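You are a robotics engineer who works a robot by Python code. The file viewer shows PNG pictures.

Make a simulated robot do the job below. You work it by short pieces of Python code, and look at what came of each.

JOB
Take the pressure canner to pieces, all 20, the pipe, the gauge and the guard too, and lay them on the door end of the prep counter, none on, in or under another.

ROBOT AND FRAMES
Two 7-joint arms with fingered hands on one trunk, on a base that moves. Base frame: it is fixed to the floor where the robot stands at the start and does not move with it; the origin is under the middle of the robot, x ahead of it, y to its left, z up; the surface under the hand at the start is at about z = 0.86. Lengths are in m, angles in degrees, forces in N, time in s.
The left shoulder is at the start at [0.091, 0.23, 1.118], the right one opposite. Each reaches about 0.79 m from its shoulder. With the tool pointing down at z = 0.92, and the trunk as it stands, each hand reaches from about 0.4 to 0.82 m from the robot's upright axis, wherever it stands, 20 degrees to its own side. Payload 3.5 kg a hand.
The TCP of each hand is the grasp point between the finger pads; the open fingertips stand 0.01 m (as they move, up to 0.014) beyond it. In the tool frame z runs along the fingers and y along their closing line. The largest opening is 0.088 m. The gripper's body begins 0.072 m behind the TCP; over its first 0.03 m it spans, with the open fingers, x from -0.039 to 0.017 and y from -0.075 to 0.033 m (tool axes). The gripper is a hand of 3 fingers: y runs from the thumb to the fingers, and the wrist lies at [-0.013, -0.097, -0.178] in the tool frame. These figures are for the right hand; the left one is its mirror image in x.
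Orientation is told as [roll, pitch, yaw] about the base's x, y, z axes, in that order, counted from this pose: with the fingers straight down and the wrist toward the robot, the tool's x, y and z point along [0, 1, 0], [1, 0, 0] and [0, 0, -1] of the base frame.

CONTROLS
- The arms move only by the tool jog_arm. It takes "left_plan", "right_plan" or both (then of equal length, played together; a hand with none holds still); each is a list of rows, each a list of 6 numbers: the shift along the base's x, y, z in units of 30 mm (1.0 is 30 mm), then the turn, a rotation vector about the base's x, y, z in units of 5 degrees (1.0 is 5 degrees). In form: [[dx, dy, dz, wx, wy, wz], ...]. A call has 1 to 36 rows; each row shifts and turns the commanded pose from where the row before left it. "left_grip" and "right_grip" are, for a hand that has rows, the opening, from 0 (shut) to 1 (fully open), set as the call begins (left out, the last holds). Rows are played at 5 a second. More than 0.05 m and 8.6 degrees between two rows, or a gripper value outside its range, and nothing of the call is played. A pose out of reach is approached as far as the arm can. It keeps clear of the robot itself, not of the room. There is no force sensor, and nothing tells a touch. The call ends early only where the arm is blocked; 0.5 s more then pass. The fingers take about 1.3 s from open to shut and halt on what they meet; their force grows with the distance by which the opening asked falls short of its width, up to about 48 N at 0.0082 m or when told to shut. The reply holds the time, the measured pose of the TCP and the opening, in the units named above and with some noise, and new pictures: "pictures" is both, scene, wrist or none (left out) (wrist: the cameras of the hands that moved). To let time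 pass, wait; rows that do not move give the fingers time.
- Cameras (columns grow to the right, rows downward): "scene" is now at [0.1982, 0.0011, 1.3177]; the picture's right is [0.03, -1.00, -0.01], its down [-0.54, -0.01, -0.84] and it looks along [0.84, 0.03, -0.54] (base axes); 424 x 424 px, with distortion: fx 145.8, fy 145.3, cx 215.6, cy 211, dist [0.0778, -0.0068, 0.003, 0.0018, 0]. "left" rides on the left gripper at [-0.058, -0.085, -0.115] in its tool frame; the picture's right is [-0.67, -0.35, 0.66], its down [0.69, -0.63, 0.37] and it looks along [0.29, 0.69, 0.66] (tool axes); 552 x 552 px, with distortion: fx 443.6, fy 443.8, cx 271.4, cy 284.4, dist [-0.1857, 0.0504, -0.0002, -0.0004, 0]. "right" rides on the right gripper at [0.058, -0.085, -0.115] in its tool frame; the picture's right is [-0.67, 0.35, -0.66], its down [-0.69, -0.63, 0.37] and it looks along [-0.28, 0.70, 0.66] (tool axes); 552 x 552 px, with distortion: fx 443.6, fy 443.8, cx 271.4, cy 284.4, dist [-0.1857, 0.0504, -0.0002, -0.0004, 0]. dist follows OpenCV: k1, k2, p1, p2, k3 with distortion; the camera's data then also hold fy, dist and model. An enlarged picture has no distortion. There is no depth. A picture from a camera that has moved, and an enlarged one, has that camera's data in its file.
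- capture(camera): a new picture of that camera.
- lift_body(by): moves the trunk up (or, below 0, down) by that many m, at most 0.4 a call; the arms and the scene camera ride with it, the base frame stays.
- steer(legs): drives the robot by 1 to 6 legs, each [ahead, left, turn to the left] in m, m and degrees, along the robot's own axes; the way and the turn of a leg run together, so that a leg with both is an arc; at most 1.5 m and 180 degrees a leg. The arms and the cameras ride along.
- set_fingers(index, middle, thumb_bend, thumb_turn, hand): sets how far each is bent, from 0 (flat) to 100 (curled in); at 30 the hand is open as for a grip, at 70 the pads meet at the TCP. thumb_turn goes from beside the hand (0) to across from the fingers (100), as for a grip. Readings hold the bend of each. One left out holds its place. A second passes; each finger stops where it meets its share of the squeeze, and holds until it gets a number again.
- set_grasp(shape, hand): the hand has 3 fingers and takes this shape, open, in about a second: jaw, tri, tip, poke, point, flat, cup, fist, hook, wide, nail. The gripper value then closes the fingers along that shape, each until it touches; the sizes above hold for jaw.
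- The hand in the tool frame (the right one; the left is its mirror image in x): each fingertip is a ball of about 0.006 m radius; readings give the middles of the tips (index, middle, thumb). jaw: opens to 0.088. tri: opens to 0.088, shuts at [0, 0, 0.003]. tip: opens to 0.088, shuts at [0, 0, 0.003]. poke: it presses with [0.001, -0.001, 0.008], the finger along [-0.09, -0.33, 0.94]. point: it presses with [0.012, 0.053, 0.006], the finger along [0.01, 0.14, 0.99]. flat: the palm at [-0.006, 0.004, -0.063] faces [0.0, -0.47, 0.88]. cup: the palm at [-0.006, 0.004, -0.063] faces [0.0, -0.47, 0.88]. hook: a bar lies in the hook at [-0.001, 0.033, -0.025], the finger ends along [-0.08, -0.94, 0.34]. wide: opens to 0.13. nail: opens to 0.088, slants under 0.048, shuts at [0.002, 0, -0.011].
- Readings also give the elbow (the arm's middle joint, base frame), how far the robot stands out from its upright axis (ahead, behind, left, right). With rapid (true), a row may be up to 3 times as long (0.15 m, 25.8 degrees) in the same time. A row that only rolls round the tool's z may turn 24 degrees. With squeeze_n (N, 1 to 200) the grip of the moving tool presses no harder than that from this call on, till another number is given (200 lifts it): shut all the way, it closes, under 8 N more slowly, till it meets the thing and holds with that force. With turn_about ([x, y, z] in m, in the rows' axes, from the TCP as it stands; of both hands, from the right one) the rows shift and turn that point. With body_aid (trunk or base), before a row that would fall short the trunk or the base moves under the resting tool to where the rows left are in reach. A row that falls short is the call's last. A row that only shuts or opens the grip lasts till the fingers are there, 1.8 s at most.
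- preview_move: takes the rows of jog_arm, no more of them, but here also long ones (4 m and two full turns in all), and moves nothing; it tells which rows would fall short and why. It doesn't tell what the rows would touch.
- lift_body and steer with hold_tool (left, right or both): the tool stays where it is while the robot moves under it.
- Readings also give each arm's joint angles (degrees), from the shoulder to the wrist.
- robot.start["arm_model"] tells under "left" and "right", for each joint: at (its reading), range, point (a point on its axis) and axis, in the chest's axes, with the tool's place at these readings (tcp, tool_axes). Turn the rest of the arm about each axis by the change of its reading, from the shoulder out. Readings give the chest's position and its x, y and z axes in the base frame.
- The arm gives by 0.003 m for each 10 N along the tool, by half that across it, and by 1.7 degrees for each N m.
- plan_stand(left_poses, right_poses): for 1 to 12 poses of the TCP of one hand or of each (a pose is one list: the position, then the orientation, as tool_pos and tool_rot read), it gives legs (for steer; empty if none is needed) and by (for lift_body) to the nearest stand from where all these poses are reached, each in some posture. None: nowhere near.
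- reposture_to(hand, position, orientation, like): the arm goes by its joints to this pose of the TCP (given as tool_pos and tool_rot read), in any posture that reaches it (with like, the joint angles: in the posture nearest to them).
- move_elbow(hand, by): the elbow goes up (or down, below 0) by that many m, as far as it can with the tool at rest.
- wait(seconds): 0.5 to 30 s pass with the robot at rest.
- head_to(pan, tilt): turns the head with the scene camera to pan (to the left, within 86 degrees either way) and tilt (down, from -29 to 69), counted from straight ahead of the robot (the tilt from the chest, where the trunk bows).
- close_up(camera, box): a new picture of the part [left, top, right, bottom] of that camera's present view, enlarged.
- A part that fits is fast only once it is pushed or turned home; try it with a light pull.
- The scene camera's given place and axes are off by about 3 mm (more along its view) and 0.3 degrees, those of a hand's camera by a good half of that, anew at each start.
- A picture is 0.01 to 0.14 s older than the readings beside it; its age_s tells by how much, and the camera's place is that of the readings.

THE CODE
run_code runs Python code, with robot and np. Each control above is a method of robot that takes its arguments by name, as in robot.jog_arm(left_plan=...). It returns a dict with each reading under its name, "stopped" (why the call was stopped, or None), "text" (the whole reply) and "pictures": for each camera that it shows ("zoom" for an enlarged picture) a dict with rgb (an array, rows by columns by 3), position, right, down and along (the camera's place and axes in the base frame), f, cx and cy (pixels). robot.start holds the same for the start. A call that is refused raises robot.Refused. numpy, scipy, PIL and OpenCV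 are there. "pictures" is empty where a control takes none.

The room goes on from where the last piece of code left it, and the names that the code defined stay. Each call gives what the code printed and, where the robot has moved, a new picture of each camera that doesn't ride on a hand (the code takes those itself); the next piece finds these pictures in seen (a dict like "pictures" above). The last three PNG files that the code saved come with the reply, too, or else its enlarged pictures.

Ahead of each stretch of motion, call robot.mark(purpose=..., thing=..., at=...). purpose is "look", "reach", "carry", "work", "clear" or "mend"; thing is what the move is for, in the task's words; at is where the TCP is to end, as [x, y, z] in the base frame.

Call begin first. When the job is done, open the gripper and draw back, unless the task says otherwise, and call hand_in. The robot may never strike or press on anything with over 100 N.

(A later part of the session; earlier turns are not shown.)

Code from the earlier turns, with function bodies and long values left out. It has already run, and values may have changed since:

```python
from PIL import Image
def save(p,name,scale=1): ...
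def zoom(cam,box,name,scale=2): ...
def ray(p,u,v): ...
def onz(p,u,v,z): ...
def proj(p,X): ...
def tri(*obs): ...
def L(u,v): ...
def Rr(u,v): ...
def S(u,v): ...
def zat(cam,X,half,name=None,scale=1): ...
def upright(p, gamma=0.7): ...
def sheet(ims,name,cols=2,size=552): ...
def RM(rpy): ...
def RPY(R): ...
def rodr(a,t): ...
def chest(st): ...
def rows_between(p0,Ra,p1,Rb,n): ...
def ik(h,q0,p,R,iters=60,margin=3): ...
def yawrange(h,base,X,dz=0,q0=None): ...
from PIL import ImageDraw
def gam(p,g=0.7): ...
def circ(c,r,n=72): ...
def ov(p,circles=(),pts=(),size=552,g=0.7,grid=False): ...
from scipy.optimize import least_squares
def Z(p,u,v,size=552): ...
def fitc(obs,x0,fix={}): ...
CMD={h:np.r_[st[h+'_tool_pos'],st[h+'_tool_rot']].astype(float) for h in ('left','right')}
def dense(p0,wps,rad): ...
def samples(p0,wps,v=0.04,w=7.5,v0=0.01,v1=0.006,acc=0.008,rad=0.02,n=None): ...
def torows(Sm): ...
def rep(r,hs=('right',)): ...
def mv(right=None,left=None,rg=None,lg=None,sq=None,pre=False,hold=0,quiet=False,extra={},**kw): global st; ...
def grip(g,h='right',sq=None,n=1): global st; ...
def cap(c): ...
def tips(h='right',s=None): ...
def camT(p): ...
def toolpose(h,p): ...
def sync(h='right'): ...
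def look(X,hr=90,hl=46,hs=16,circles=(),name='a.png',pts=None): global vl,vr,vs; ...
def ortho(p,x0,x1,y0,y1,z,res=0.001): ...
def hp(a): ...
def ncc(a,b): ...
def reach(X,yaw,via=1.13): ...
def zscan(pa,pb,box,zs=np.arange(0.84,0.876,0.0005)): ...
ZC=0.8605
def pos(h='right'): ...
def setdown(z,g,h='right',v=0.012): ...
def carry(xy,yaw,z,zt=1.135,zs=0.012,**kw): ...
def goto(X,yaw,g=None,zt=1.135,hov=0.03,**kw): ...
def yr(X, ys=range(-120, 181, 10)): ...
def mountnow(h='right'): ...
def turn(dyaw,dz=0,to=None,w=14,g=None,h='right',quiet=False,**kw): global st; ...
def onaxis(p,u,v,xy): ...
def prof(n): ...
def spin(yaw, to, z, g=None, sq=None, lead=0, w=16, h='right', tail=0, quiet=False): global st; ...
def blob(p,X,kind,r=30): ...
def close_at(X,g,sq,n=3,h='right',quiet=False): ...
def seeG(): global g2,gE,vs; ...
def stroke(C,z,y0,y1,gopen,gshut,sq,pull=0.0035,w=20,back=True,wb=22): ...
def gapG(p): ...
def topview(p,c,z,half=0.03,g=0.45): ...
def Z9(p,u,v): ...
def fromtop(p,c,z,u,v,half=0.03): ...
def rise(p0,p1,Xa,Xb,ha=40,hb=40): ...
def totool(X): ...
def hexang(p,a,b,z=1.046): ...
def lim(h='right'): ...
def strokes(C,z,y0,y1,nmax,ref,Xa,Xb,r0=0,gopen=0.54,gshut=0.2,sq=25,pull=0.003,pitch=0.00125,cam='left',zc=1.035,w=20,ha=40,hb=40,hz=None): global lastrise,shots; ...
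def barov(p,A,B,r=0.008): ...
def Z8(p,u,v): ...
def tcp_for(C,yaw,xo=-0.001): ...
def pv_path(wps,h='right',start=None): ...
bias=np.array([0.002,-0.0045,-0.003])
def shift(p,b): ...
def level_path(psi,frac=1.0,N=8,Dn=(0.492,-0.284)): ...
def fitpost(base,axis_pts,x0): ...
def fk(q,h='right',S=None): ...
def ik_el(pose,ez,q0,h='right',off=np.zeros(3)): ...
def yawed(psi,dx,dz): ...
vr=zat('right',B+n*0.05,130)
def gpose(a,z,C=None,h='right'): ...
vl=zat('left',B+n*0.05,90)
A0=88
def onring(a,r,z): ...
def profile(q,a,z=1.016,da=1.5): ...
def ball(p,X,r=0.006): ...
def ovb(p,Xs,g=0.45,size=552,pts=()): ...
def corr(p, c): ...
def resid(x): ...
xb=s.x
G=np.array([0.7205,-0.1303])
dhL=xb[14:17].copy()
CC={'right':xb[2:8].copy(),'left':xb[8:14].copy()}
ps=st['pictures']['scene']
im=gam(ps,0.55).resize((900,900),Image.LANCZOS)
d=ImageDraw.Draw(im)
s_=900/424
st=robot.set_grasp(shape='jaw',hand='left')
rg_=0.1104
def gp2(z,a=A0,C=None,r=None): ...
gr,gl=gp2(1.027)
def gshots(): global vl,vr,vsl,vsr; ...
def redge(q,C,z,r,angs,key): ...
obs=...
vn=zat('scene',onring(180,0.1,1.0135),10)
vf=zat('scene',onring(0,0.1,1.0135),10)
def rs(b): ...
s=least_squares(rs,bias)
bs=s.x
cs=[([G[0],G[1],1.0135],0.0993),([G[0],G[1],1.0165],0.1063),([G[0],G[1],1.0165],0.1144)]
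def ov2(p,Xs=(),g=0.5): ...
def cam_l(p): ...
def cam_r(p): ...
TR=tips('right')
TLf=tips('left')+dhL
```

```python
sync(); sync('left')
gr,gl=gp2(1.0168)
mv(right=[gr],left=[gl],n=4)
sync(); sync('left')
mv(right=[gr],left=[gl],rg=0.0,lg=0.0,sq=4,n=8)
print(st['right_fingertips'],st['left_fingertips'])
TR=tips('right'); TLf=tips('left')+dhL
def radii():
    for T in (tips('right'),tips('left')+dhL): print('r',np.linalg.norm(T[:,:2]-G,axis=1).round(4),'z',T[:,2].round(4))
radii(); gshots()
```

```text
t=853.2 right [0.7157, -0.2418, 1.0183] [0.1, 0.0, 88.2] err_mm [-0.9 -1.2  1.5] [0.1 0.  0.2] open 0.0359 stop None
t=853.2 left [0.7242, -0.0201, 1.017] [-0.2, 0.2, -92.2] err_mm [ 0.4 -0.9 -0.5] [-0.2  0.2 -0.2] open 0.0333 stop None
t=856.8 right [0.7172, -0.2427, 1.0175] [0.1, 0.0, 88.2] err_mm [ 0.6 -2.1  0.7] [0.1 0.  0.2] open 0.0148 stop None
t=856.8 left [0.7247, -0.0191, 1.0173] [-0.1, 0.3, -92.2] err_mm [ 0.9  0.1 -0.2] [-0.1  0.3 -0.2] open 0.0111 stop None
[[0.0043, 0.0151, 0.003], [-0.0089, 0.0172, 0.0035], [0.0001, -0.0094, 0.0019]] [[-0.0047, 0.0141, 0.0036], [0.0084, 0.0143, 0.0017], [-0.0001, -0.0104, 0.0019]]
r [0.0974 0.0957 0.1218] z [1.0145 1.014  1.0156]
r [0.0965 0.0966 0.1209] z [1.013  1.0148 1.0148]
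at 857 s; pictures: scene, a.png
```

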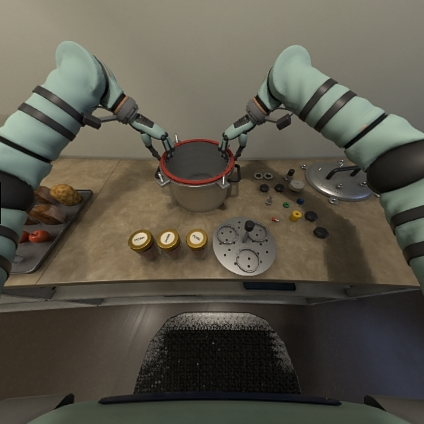

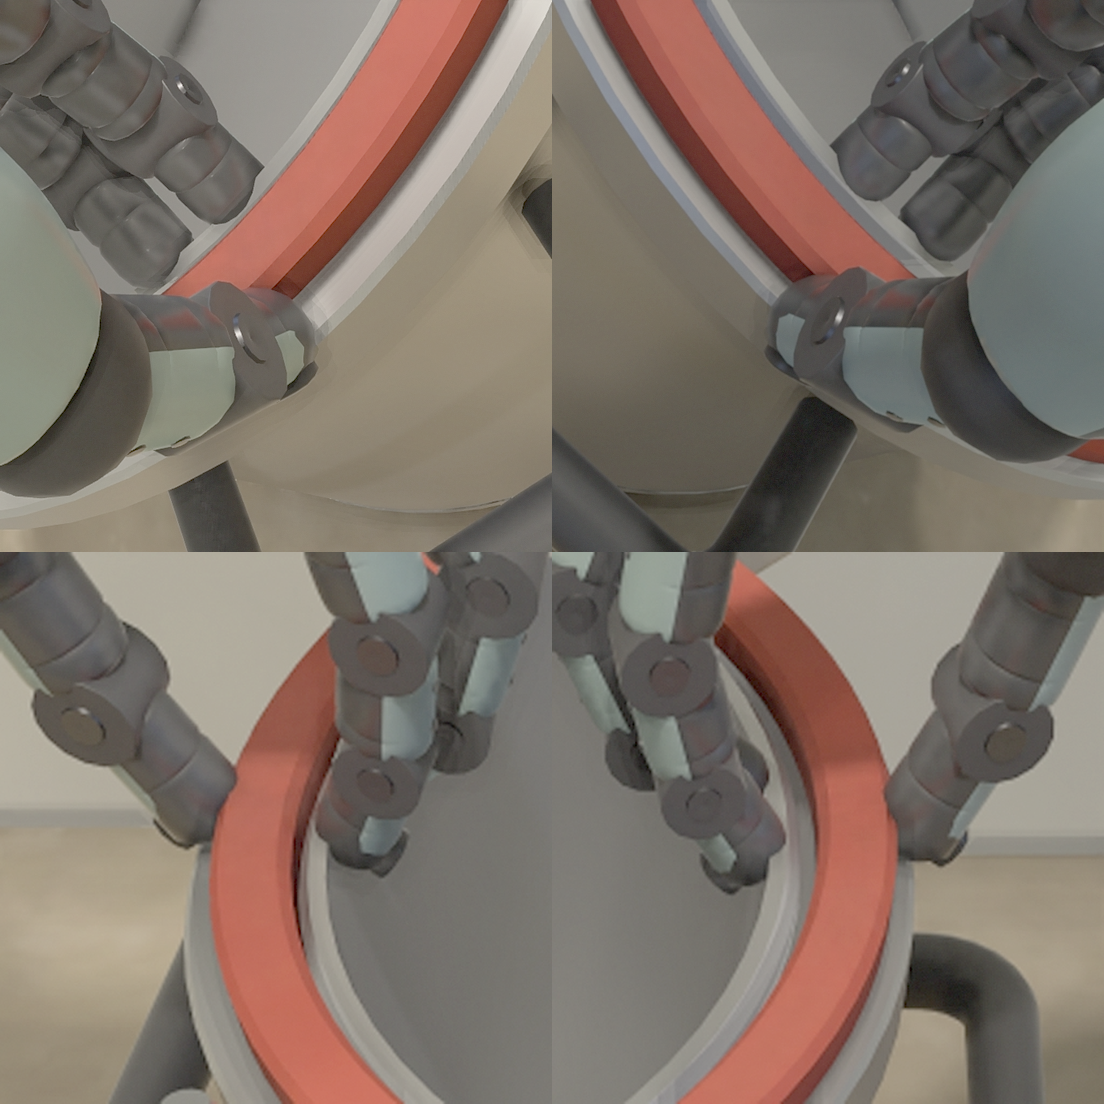

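```python
robot.mark(purpose='carry',thing='gasket',at=[0.486,-0.80,0.869])
cr=CMD['right'].copy(); cl=CMD['left'].copy(); cr[2]+=0.015; cl[2]+=0.015
mv(right=[cr],left=[cl],v=0.003,v0=0.0012,v1=0.002,acc=0.0006)
print(st['right_fingertips'],st['left_fingertips']); radii(); gshots()
ws=zat('scene',[G[0],G[1],1.0],45); sheet([gam(ws,0.6)],'b.png',1,800)
```

```text
t=858.7 right [0.7167, -0.2414, 1.0315] [0.1, 0.1, 88.2] err_mm [ 0.1 -0.8 -0.3] [0.1 0.1 0.2] open 0.0121 stop None
t=858.7 left [0.7245, -0.0178, 1.0329] [-0.2, 0.3, -92.2] err_mm [0.7 1.4 0.4] [-0.2  0.3 -0.2] open 0.0112 stop None
[[0.0048, 0.0117, 0.0035], [-0.0095, 0.0155, 0.0032], [0.0002, -0.0079, 0.0021]] [[-0.0048, 0.0096, 0.0033], [0.0083, 0.0133, 0.0033], [-0.0001, -0.0104, 0.0019]]
r [0.0996 0.0961 0.1191] z [1.028  1.0283 1.0294]
r [0.1023 0.0989 0.1222] z [1.0289 1.0288 1.0304]
at 859 s; pictures: scene, a.png, b.png
```

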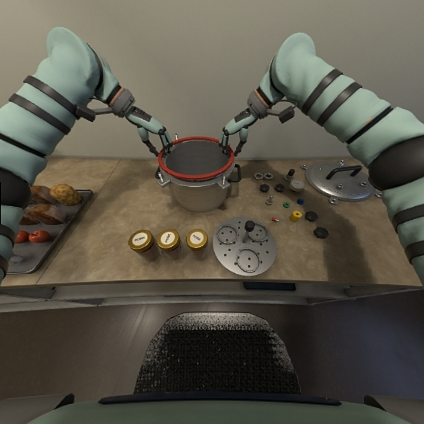

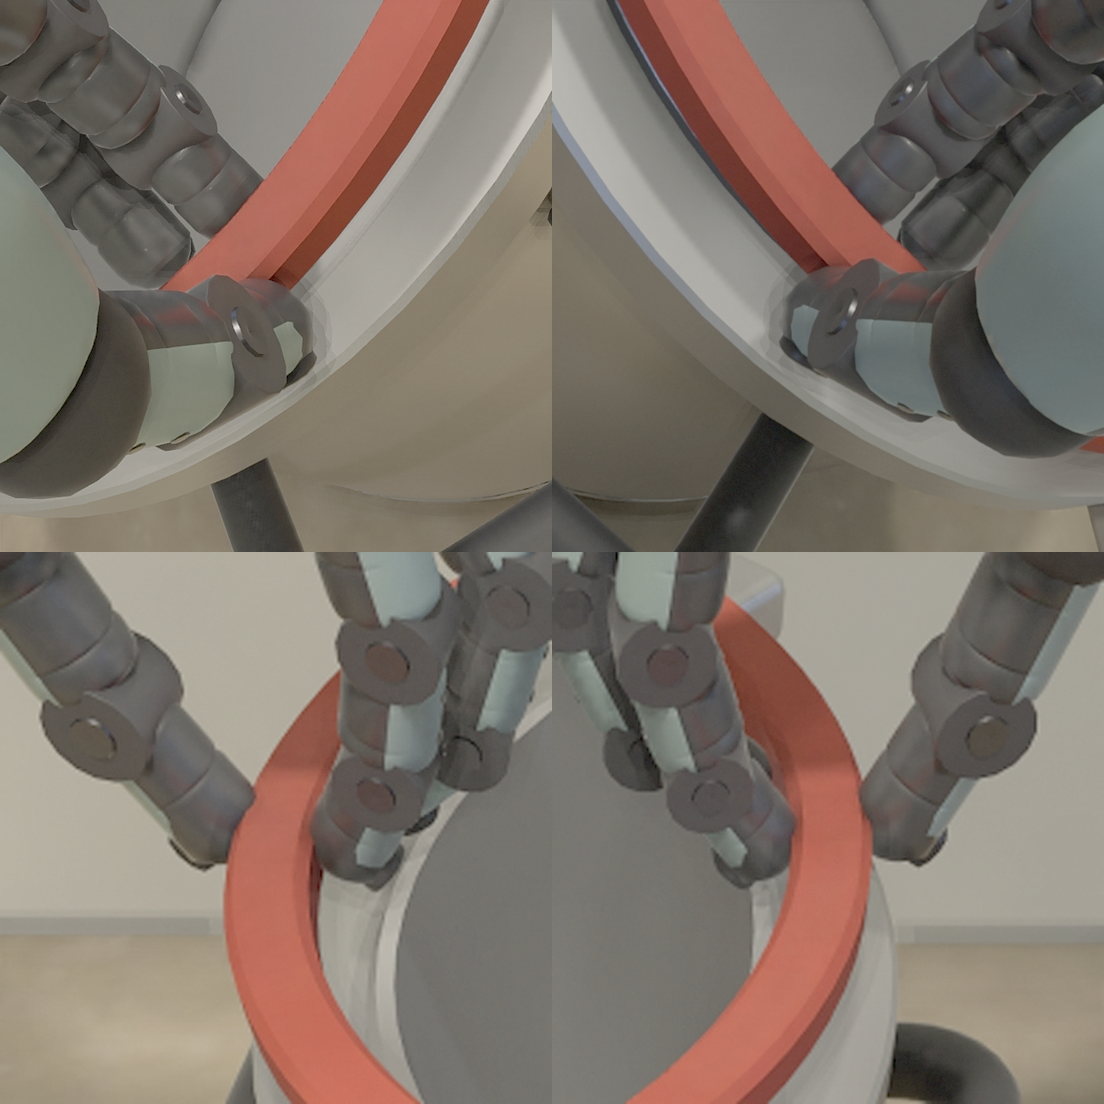

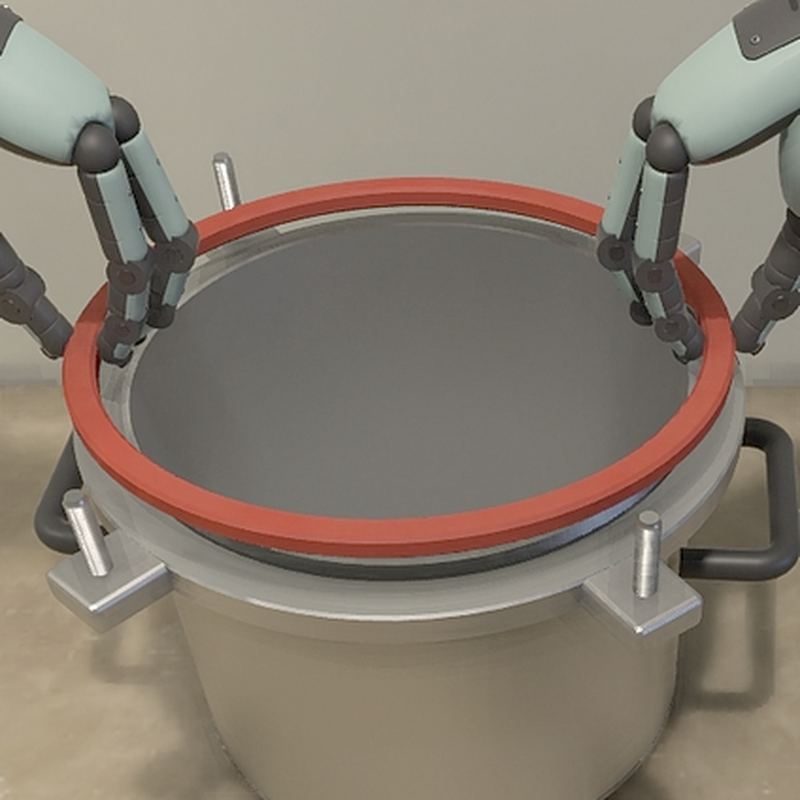

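```python
def hshot():
    a=robot.close_up(camera='left',box=[250,280,400,430])['pictures']['zoom']; b=robot.close_up(camera='right',box=[145,275,295,425])['pictures']['zoom']
    return a,b
print(proj(cap('left'),pos('left')),proj(cap('right'),pos('right')))
H0=hshot()
cr=CMD['right'].copy(); cl=CMD['left'].copy(); cr[2]+=0.036; cl[2]+=0.036
mv(right=[cr],left=[cl],v=0.007,v0=0.002,v1=0.002,acc=0.0015)
print(st['right_fingertips'],st['left_fingertips']); radii()
H1=hshot()
sheet([gam(p,0.5) for p in H0+H1],'a.png',2)
ws=zat('scene',[G[0],G[1],1.03],45); sheet([gam(ws,0.6)],'b.png',1,800)
```

```text
[292.523  365.9919] [253.2991 367.0325]
t=860.8 right [0.7159, -0.2411, 1.0677] [0.1, 0.0, 88.2] err_mm [-0.7 -0.5 -0.1] [0.1 0.  0.2] open 0.0107 stop None
t=860.8 left [0.7243, -0.0187, 1.0689] [-0.1, 0.4, -92.2] err_mm [0.5 0.5 0.4] [-0.1  0.4 -0.2] open 0.0103 stop None
[[0.005, 0.0107, 0.0024], [-0.0093, 0.0127, 0.0034], [0.0002, -0.0079, 0.0021]] [[-0.0052, 0.0094, 0.0025], [0.0083, 0.0133, 0.0033], [-0.0003, -0.0102, 0.0013]]
r [0.1004 0.0985 0.1188] z [1.0653 1.0643 1.0656]
r [0.1017 0.098  0.1211] z [1.0657 1.0648 1.067 ]
at 861 s; pictures: scene, a.png, b.png
```

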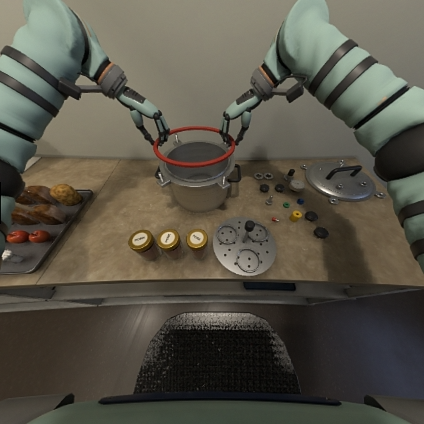

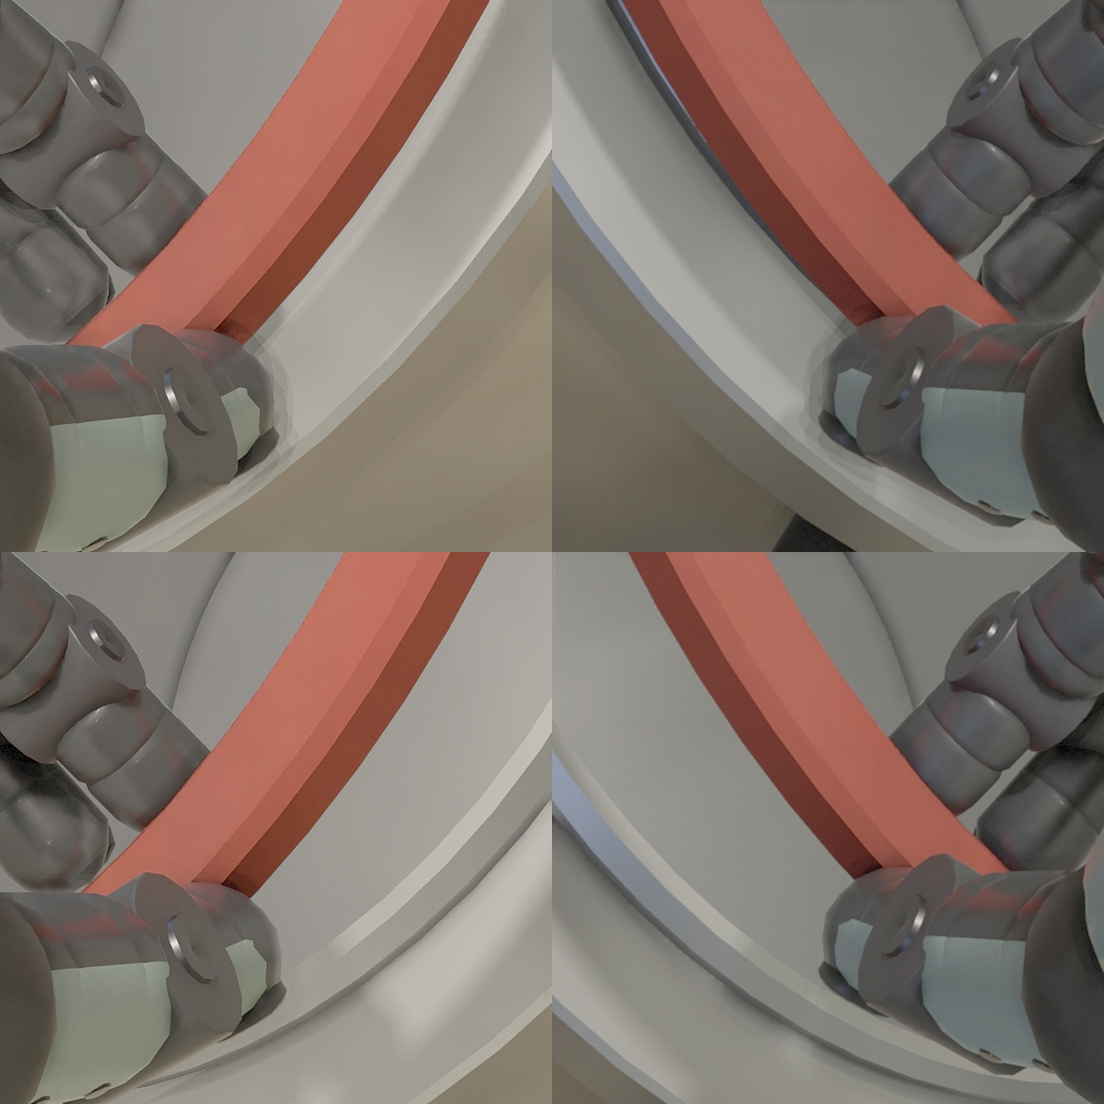

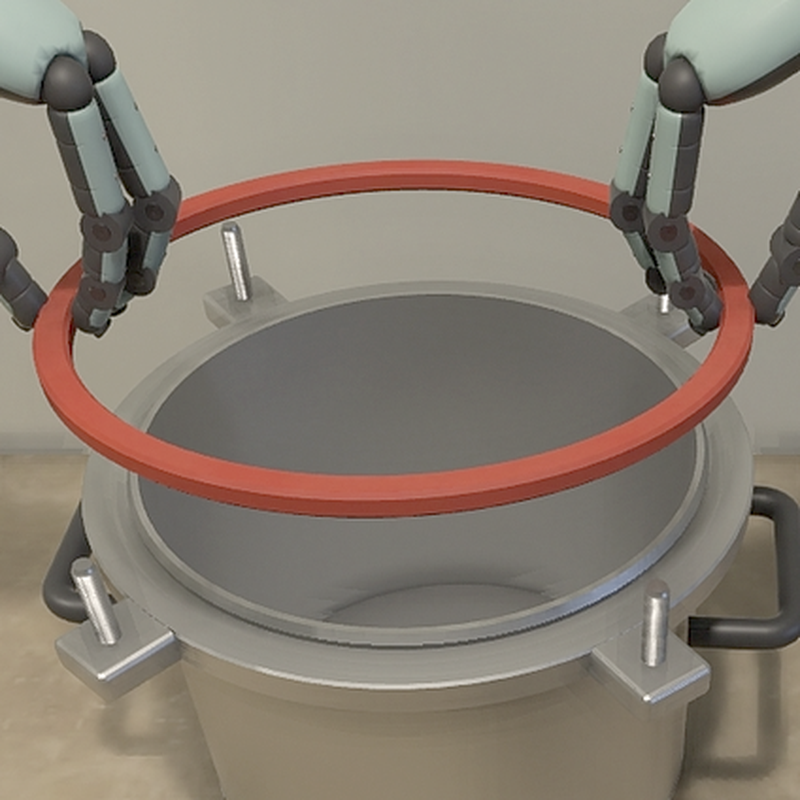

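```python
st=robot.steer(legs=[[-0.088,-0.566,0]]); print(st['stopped'],st['robot x, y, heading'],st['right_tool_pos'],st['right_tool_rot'],st['left_tool_pos'],st['left_tool_rot'],st['right_opening'],st['left_opening'])
print(st['right_fingertips'],st['left_fingertips'])
for h in ('right','left'): CMD[h]=np.r_[st[h+'_tool_pos'],st[h+'_tool_rot']].astype(float)
H2=hshot()
sheet([gam(p,0.5) for p in H1+H2],'a.png',2)
ws=zat('scene',[0.55,-0.67,0.92],75)
sheet([ov(ws,[([0.49,-0.692,ZC],0.116)],size=900)],'b.png',1,900)
```

```text
None [-0.0015, -0.7356, -4.0] [0.5917, -0.8228, 1.0679] [0.2, 0.0, 87.5] [0.6029, -0.5992, 1.0687] [-0.2, 0.2, -92.9] 0.0107 0.0107
[[0.005, 0.0107, 0.0024], [-0.0093, 0.0127, 0.0034], [0.0002, -0.0079, 0.0021]] [[-0.0046, 0.0094, 0.0023], [0.0083, 0.0133, 0.0033], [-0.0003, -0.0102, 0.0013]]
at 865 s; pictures: scene, a.png, b.png
```

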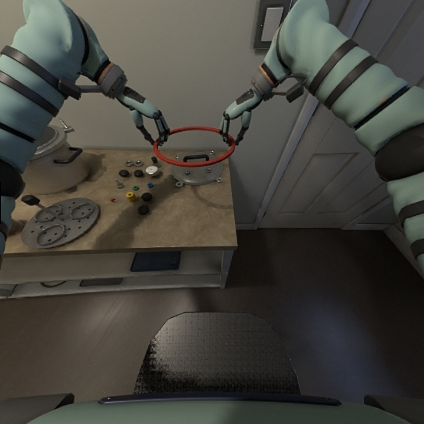

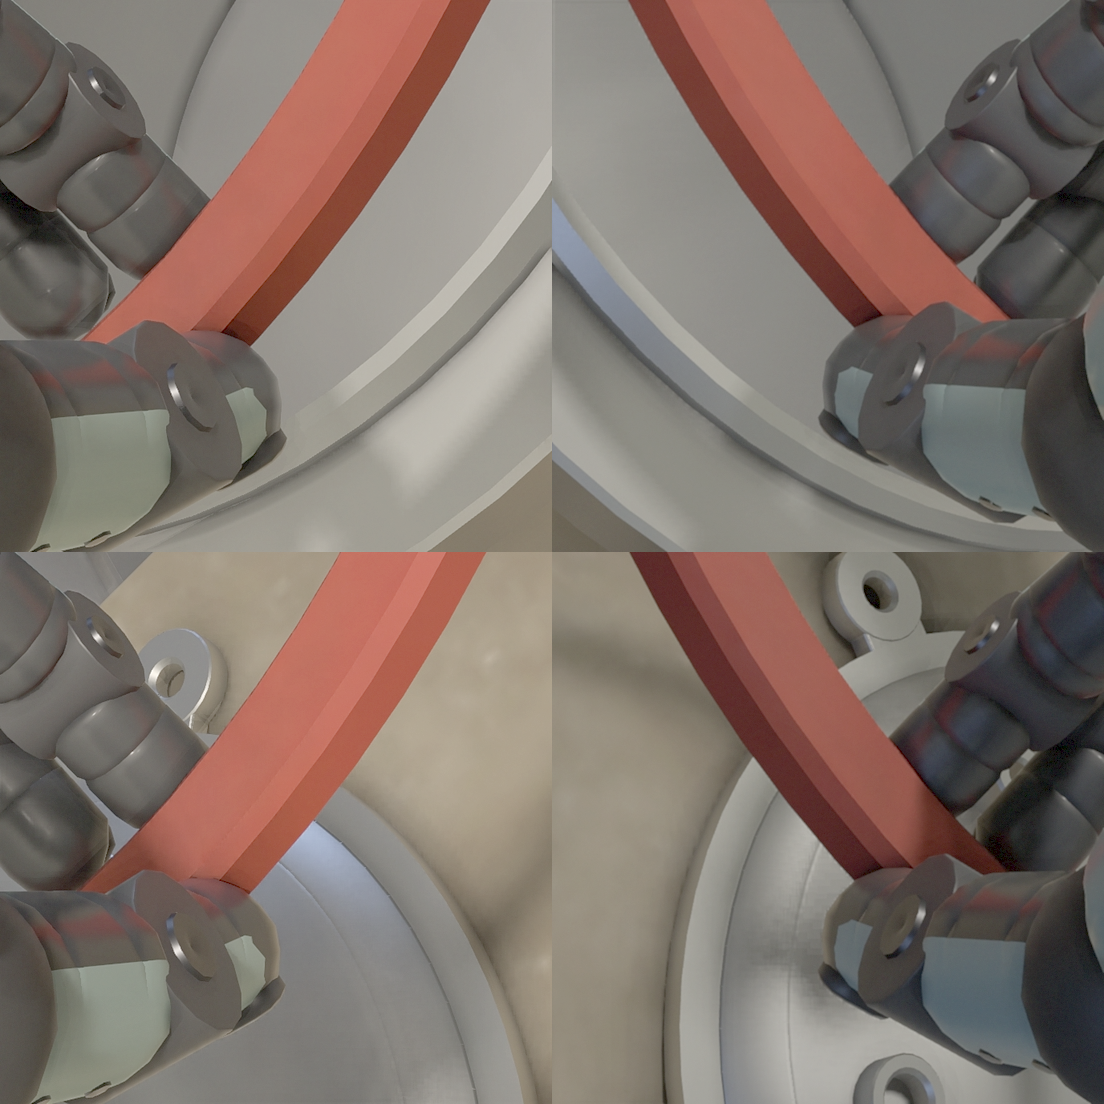

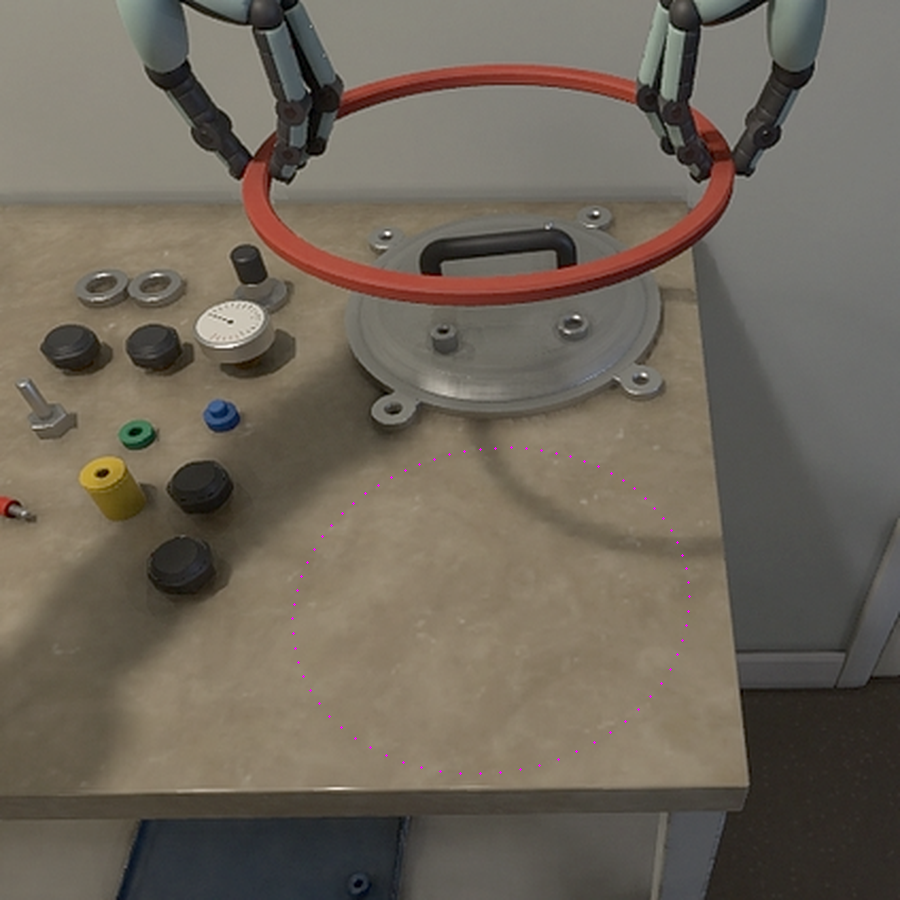

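```python
Cn=(pos('right')[:2]+pos('left')[:2]+dhL[:2])/2; GD=np.array([0.496,-0.692]); dxy=GD-Cn; print(Cn,dxy)
print(onz(*Z(shift(ws,bs),182,560,900),ZC+0.024).round(3), onz(*Z(shift(ws,bs),748,786,900),ZC).round(3), onz(*Z(shift(ws,bs),100,789,900),ZC).round(3), onz(*Z(shift(ws,bs),500,414,900),ZC+0.008).round(3))
print(st['right_elbow'],st['right_joint angles'],st['left_elbow'],st['left_joint angles'])
for h in ('left','right'):
    q=np.array(st[h+'_joint angles']); pose=CMD[h].copy(); pose[:2]+=dxy; pose[2]=0.87
    for ez in (0.95,1.0,1.05,1.1,1.15):
        q,e=ik_el(pose,ez,q,h); print(h,ez,q.round(0),round(e,1),fk(q,h)[2][3].round(2))
def both(d): return dict(right=[CMD['right']+np.r_[w,0,0,0] for w in d],left=[CMD['left']+np.r_[w,0,0,0] for w in d])
path=[np.r_[dxy,-0.04],np.r_[dxy,-0.178]]
mv(**both(path),rad=[(0.08,0.1)],v=0.018,v0=0.003,v1=0.003,acc=0.002,pre=True)
```

```text
[ 0.5976 -0.7114] [-0.1016  0.0194]
[ 0.509 -0.513  0.885] [ 0.361 -0.82   0.86 ] [ 0.382 -0.49   0.86 ] [ 0.633 -0.692  0.868]
[0.363, -1.0611, 1.1561] [102.2, 40.6, -55.7, 60.0, 145.3, -101.6, -14.9] [0.3844, -0.3804, 1.1284] [91.6, 51.7, -41.1, 64.9, 147.8, -116.6, -11.1]
left 0.95 [  48.   49.  -21.  101.  123. -106.  -12.] 0.0 [ 0.3  -0.32  0.95]
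left 1.0 [ 54.  60. -35. 101. 125. -90. -20.] 0.0 [ 0.31 -0.3   1.  ]
left 1.05 [ 64.  67. -51. 102. 129. -76. -27.] 0.0 [ 0.31 -0.28  1.05]
left 1.1 [ 78.  72. -71. 102. 135. -64. -36.] 0.0 [ 0.32 -0.28  1.1 ]
left 1.15 [ 95.  74. -95. 102. 145. -53. -48.] 0.0 [ 0.33 -0.3   1.15]
right 0.95 [ 61.  34. -35.  97. 111. -99.  -3.] 0.0 [ 0.31 -1.09  0.95]
right 1.0 [ 69.  43. -49.  97. 114. -83.  -9.] 0.0 [ 0.32 -1.12  1.  ]
right 1.05 [ 78.  49. -64.  98. 119. -69. -15.] 0.0 [ 0.33 -1.13  1.05]
right 1.1 [ 90.  52. -80.  98. 125. -56. -22.] 0.0 [ 0.34 -1.13  1.1 ]
right 1.15 [102.  53. -97.  98. 136. -44. -33.] 0.0 [ 0.34 -1.12  1.15]
19 rows every row is in reach
left fingertips at the last pose, as now bent (base frame): [[0.496, -0.59, 0.888], [0.51, -0.593, 0.888], [0.501, -0.57, 0.889]]
right fingertips at the last pose, as now bent (base frame): [[0.485, -0.791, 0.887], [0.499, -0.79, 0.887], [0.489, -0.81, 0.888]]
at 865 s; pictures: scene
```

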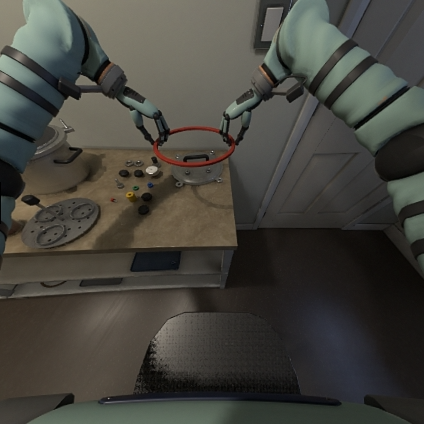

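```python
robot.mark(purpose='carry',thing='gasket',at=[float(CMD['right'][0]+dxy[0]),float(CMD['right'][1]+dxy[1]),0.87])
mv(**both(path),rad=[(0.08,0.1)],v=0.016,v0=0.003,v1=0.003,acc=0.002)
print(st['right_fingertips'],st['left_fingertips'],st['left_elbow'],st['right_elbow'])
H3=hshot()
sheet([gam(p,0.5) for p in H2+H3],'a.png',2)
ws=zat('scene',[0.52,-0.66,0.89],55)
sheet([ov(shift(ws,bs),[([GD[0],GD[1],ZC],0.116)],size=900)],'b.png',1,900)
```

```text
t=868.9 right [0.4888, -0.8018, 0.8901] [0.2, 0.0, 87.5] err_mm [-1.3  1.6  0.2] [0. 0. 0.] open 0.0098 stop None
t=868.9 left [0.5018, -0.5789, 0.8903] [-0.2, 0.2, -92.9] err_mm [ 0.5  0.9 -0.4] [0. 0. 0.] open 0.0104 stop None
[[0.0039, 0.0113, 0.0031], [-0.0093, 0.0127, 0.0034], [0.0002, -0.0079, 0.0021]] [[-0.0046, 0.0094, 0.0023], [0.0083, 0.0133, 0.0033], [-0.0003, -0.0102, 0.0013]] [0.3105, -0.2947, 1.013] [0.3263, -1.131, 1.0441]
at 869 s; pictures: scene, a.png, b.png
```

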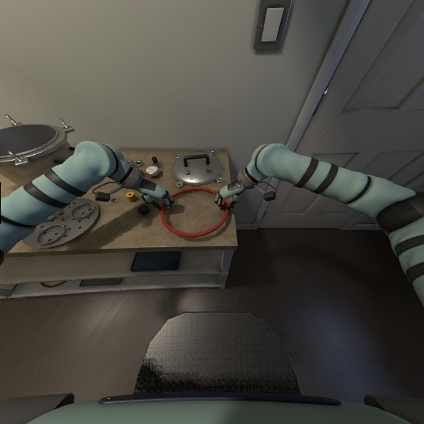

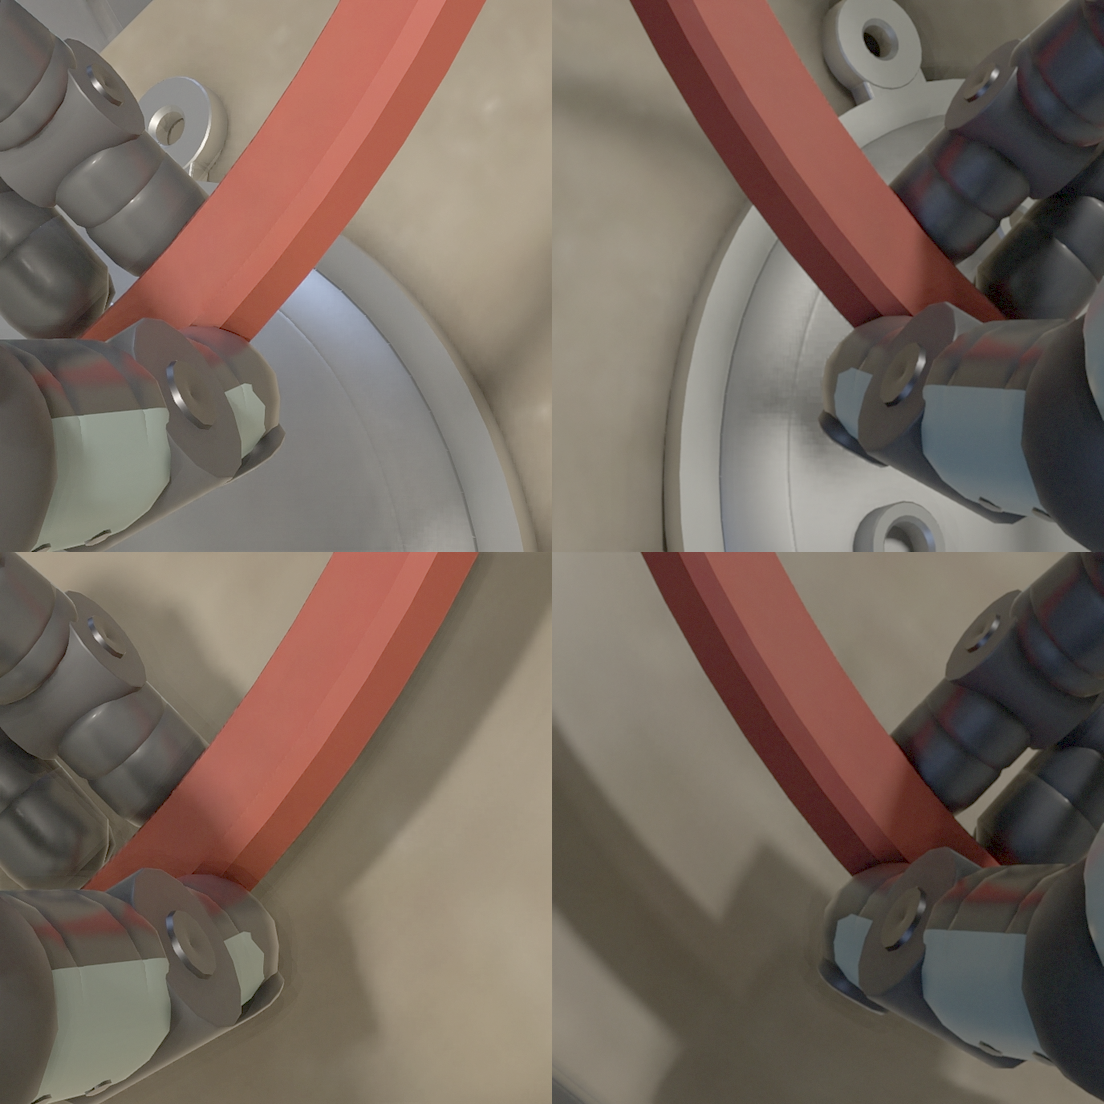

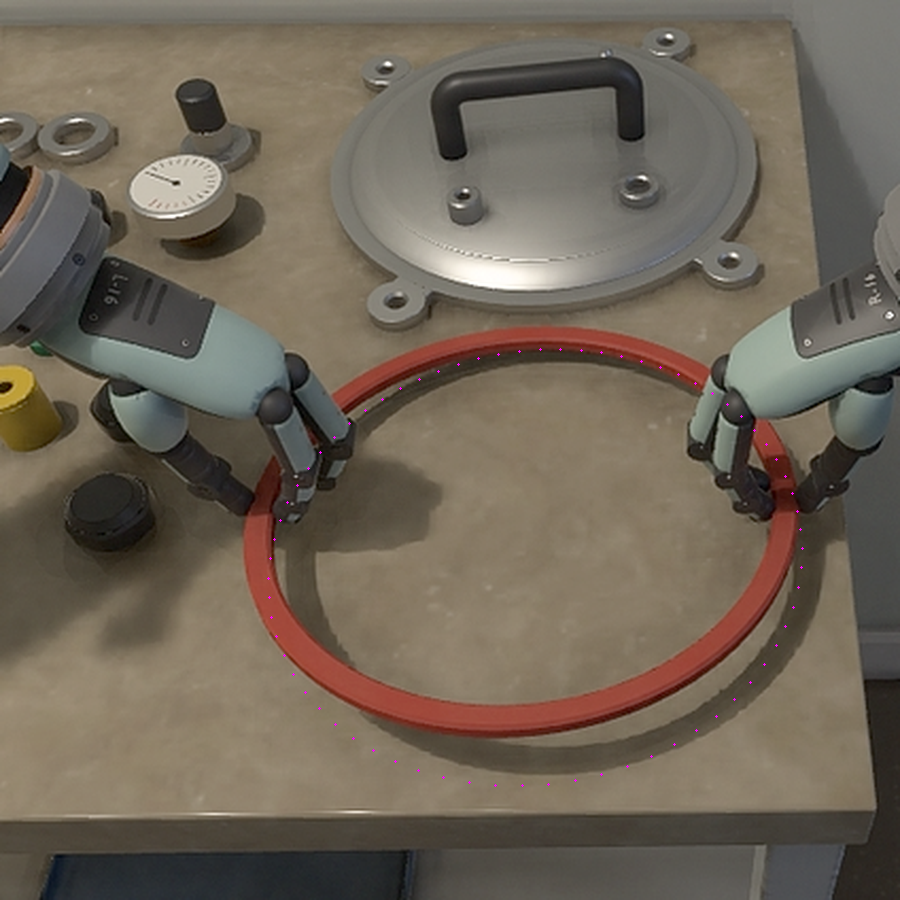

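```python
mv(**both([np.r_[0,0,-0.0195]]),v=0.005,v0=0.003,v1=0.002,acc=0.0015)
robot.mark(purpose='clear',thing='gasket',at=[0.46,-0.83,1.03])
st=robot.jog_arm(left_plan=[[0]*6]*3,right_plan=[[0]*6]*3,left_grip=0.3,right_grip=0.3); rep(st,['right','left'])
print(st['right_fingertips'],st['left_fingertips'],st['left_elbow'])
H4=hshot(); ws=zat('scene',[0.52,-0.66,0.89],55)
sheet([gam(p,0.5) for p in H4]+[ov(shift(ws,bs),[([GD[0],GD[1],ZC],0.116)])],'a.png',3)
```

```text
t=870.4 right [0.4887, -0.8021, 0.87] [0.2, 0.0, 87.5] err_mm [-1.4  1.3 -0.4] [0. 0. 0.] open 0.0102 stop None
t=870.4 left [0.5003, -0.5788, 0.8729] [-0.2, 0.1, -92.9] err_mm [-1.   1.   1.7] [ 0.  -0.1  0. ] open 0.0101 stop None
t=872.0 right [0.4887, -0.8017, 0.8701] [0.2, 0.0, 87.5] err_mm [-1.4  1.7 -0.3] [0. 0. 0.] open 0.027 stop None
t=872.0 left [0.501, -0.5789, 0.8711] [-0.2, 0.1, -92.9] err_mm [-0.3  0.9 -0.1] [ 0.  -0.1  0. ] open 0.0267 stop None
[[0.0048, 0.019, 0.0026], [-0.009, 0.0187, 0.0024], [0.0002, -0.0199, 0.0019]] [[-0.0048, 0.0192, 0.0042], [0.0089, 0.0191, 0.0034], [-0.0005, -0.0195, 0.0014]] [0.3052, -0.2942, 1.001]
at 872 s; pictures: scene, a.png
```

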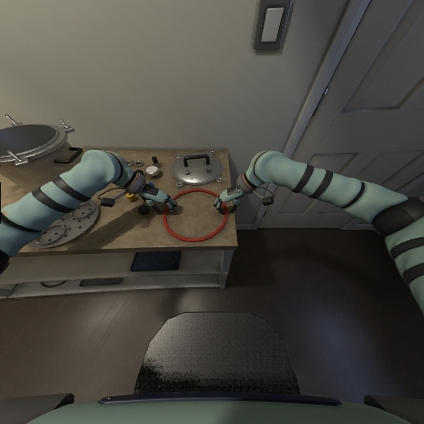

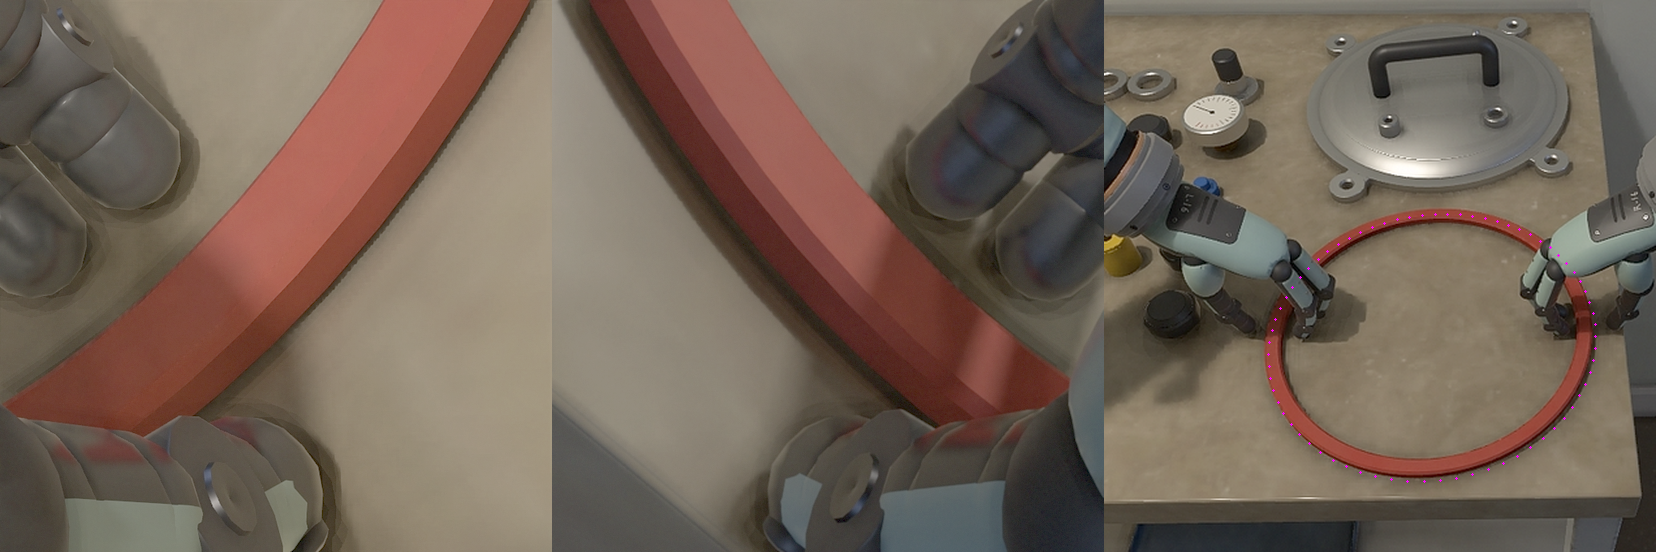

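```python
sync(); sync('left'); cr=CMD['right'].copy(); cl=CMD['left'].copy()
mv(right=[cr+[0,0,0.05,0,0,0]],left=[cl+[0,0,0.05,0,0,0]],v=0.02,v0=0.005,v1=0.02,acc=0.008,quiet=True)
mv(right=[[0.47,-0.83,1.06,0,0,80],[0.42,-0.90,1.10,0,0,55]],left=[[0.49,-0.56,1.06,0,0,-85],[0.45,-0.50,1.12,0,0,-55]],rg=1.0,lg=1.0,sq=200,rad=0.06,v0=0.02)
print(st['left_elbow'],st['right_elbow'])
ws=zat('scene',[0.62,-0.58,0.87],66); sheet([gam(ws,0.6)],'a.png',1,1000)
vs=zat('scene',[0.797,-0.402,0.865],10); 
pl=cap('left'); pr=cap('right'); sheet([gam(vs,0.6),gam(pl,0.6),gam(pr,0.6)],'b.png',3)
```

```text
t=875.7 right [0.4216, -0.9013, 1.0987] [-0.1, 0.3, 55.0] err_mm [ 1.6 -1.3 -1.3] [-0.1  0.3  0. ] open 0.085 stop None
t=875.7 left [0.4503, -0.5014, 1.1202] [-0.1, -0.1, -54.9] err_mm [ 0.3 -1.4  0.2] [-0.1 -0.1  0.1] open 0.0812 stop None
[0.2177, -0.2296, 1.1747] [0.2289, -1.2183, 1.1946]
at 879 s; pictures: scene, a.png, b.png
```

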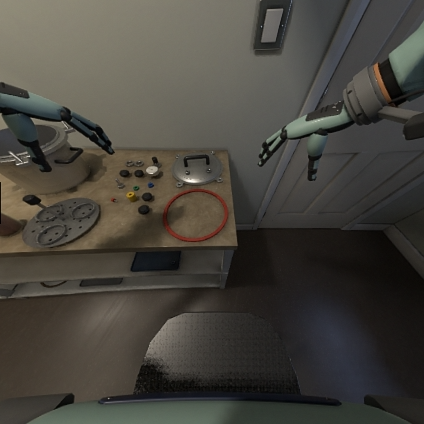

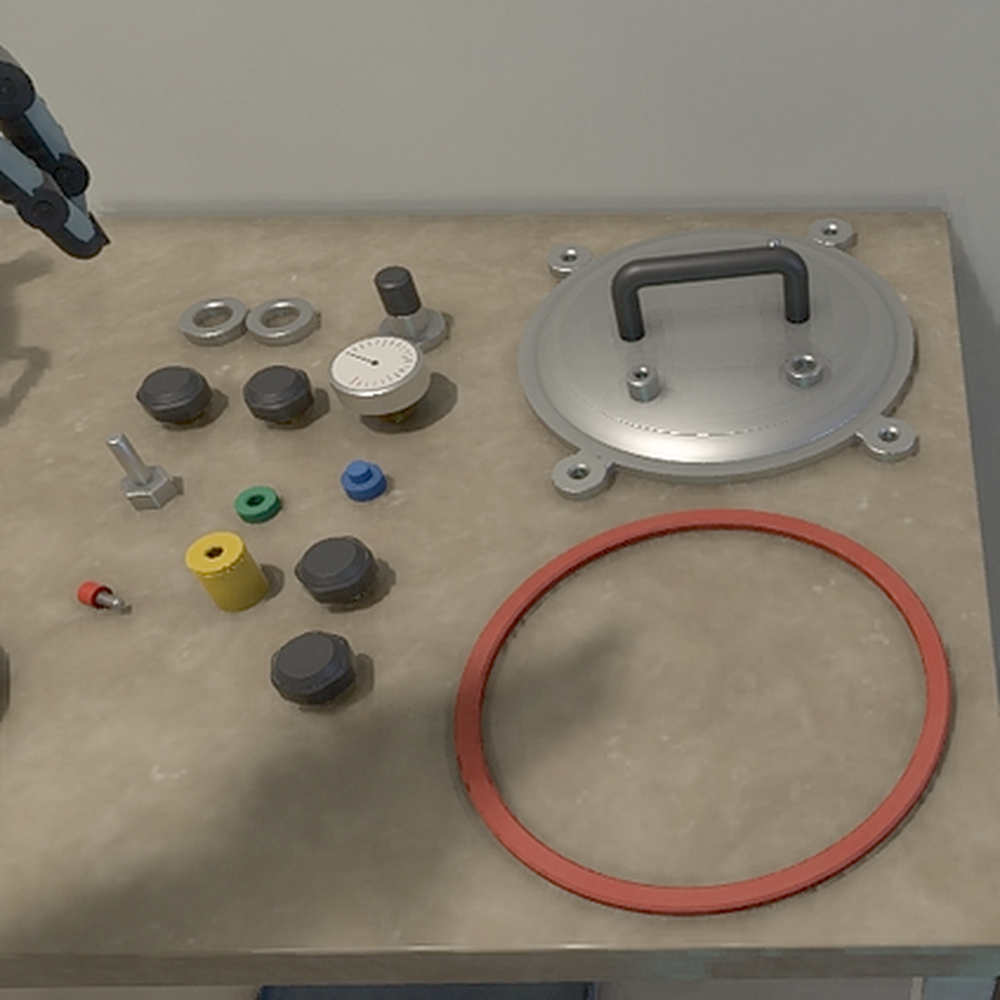

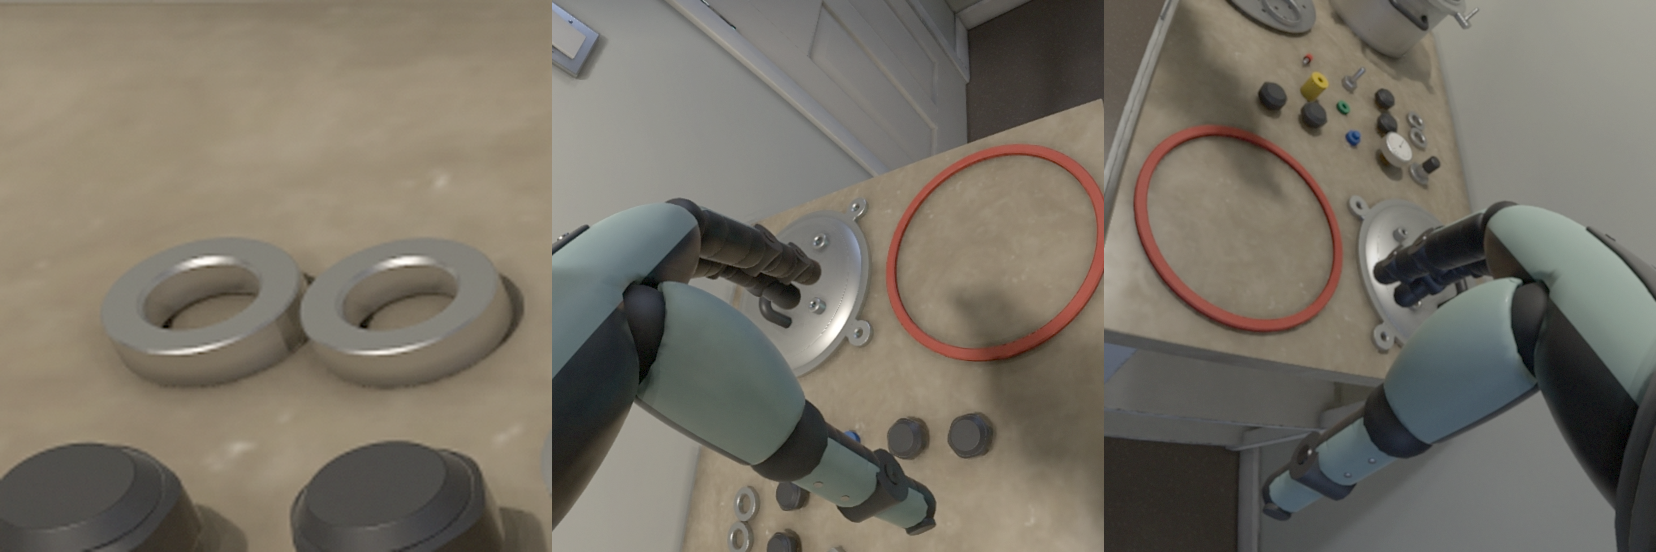

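```python
vl=zat('left',[0.797,-0.402,0.868],46)
v1=zat('scene',[0.754,-0.697,0.89],30)
X=onz(*Z(ws,775,247,1000),0.90); print(X)
v2=zat('scene',X,10)
v3=zat('left',[0.70,-0.70,0.89],60); v4=zat('right',[0.70,-0.68,0.89],60); v5=zat('right',[0.797,-0.402,0.868],46)
sheet([gam(p,0.6) for p in (vl,v5,v2,v1,v3,v4)],'a.png',3)
```

```text
[ 0.7951 -0.7354  0.9   ]
at 887 s; pictures: a.png
```

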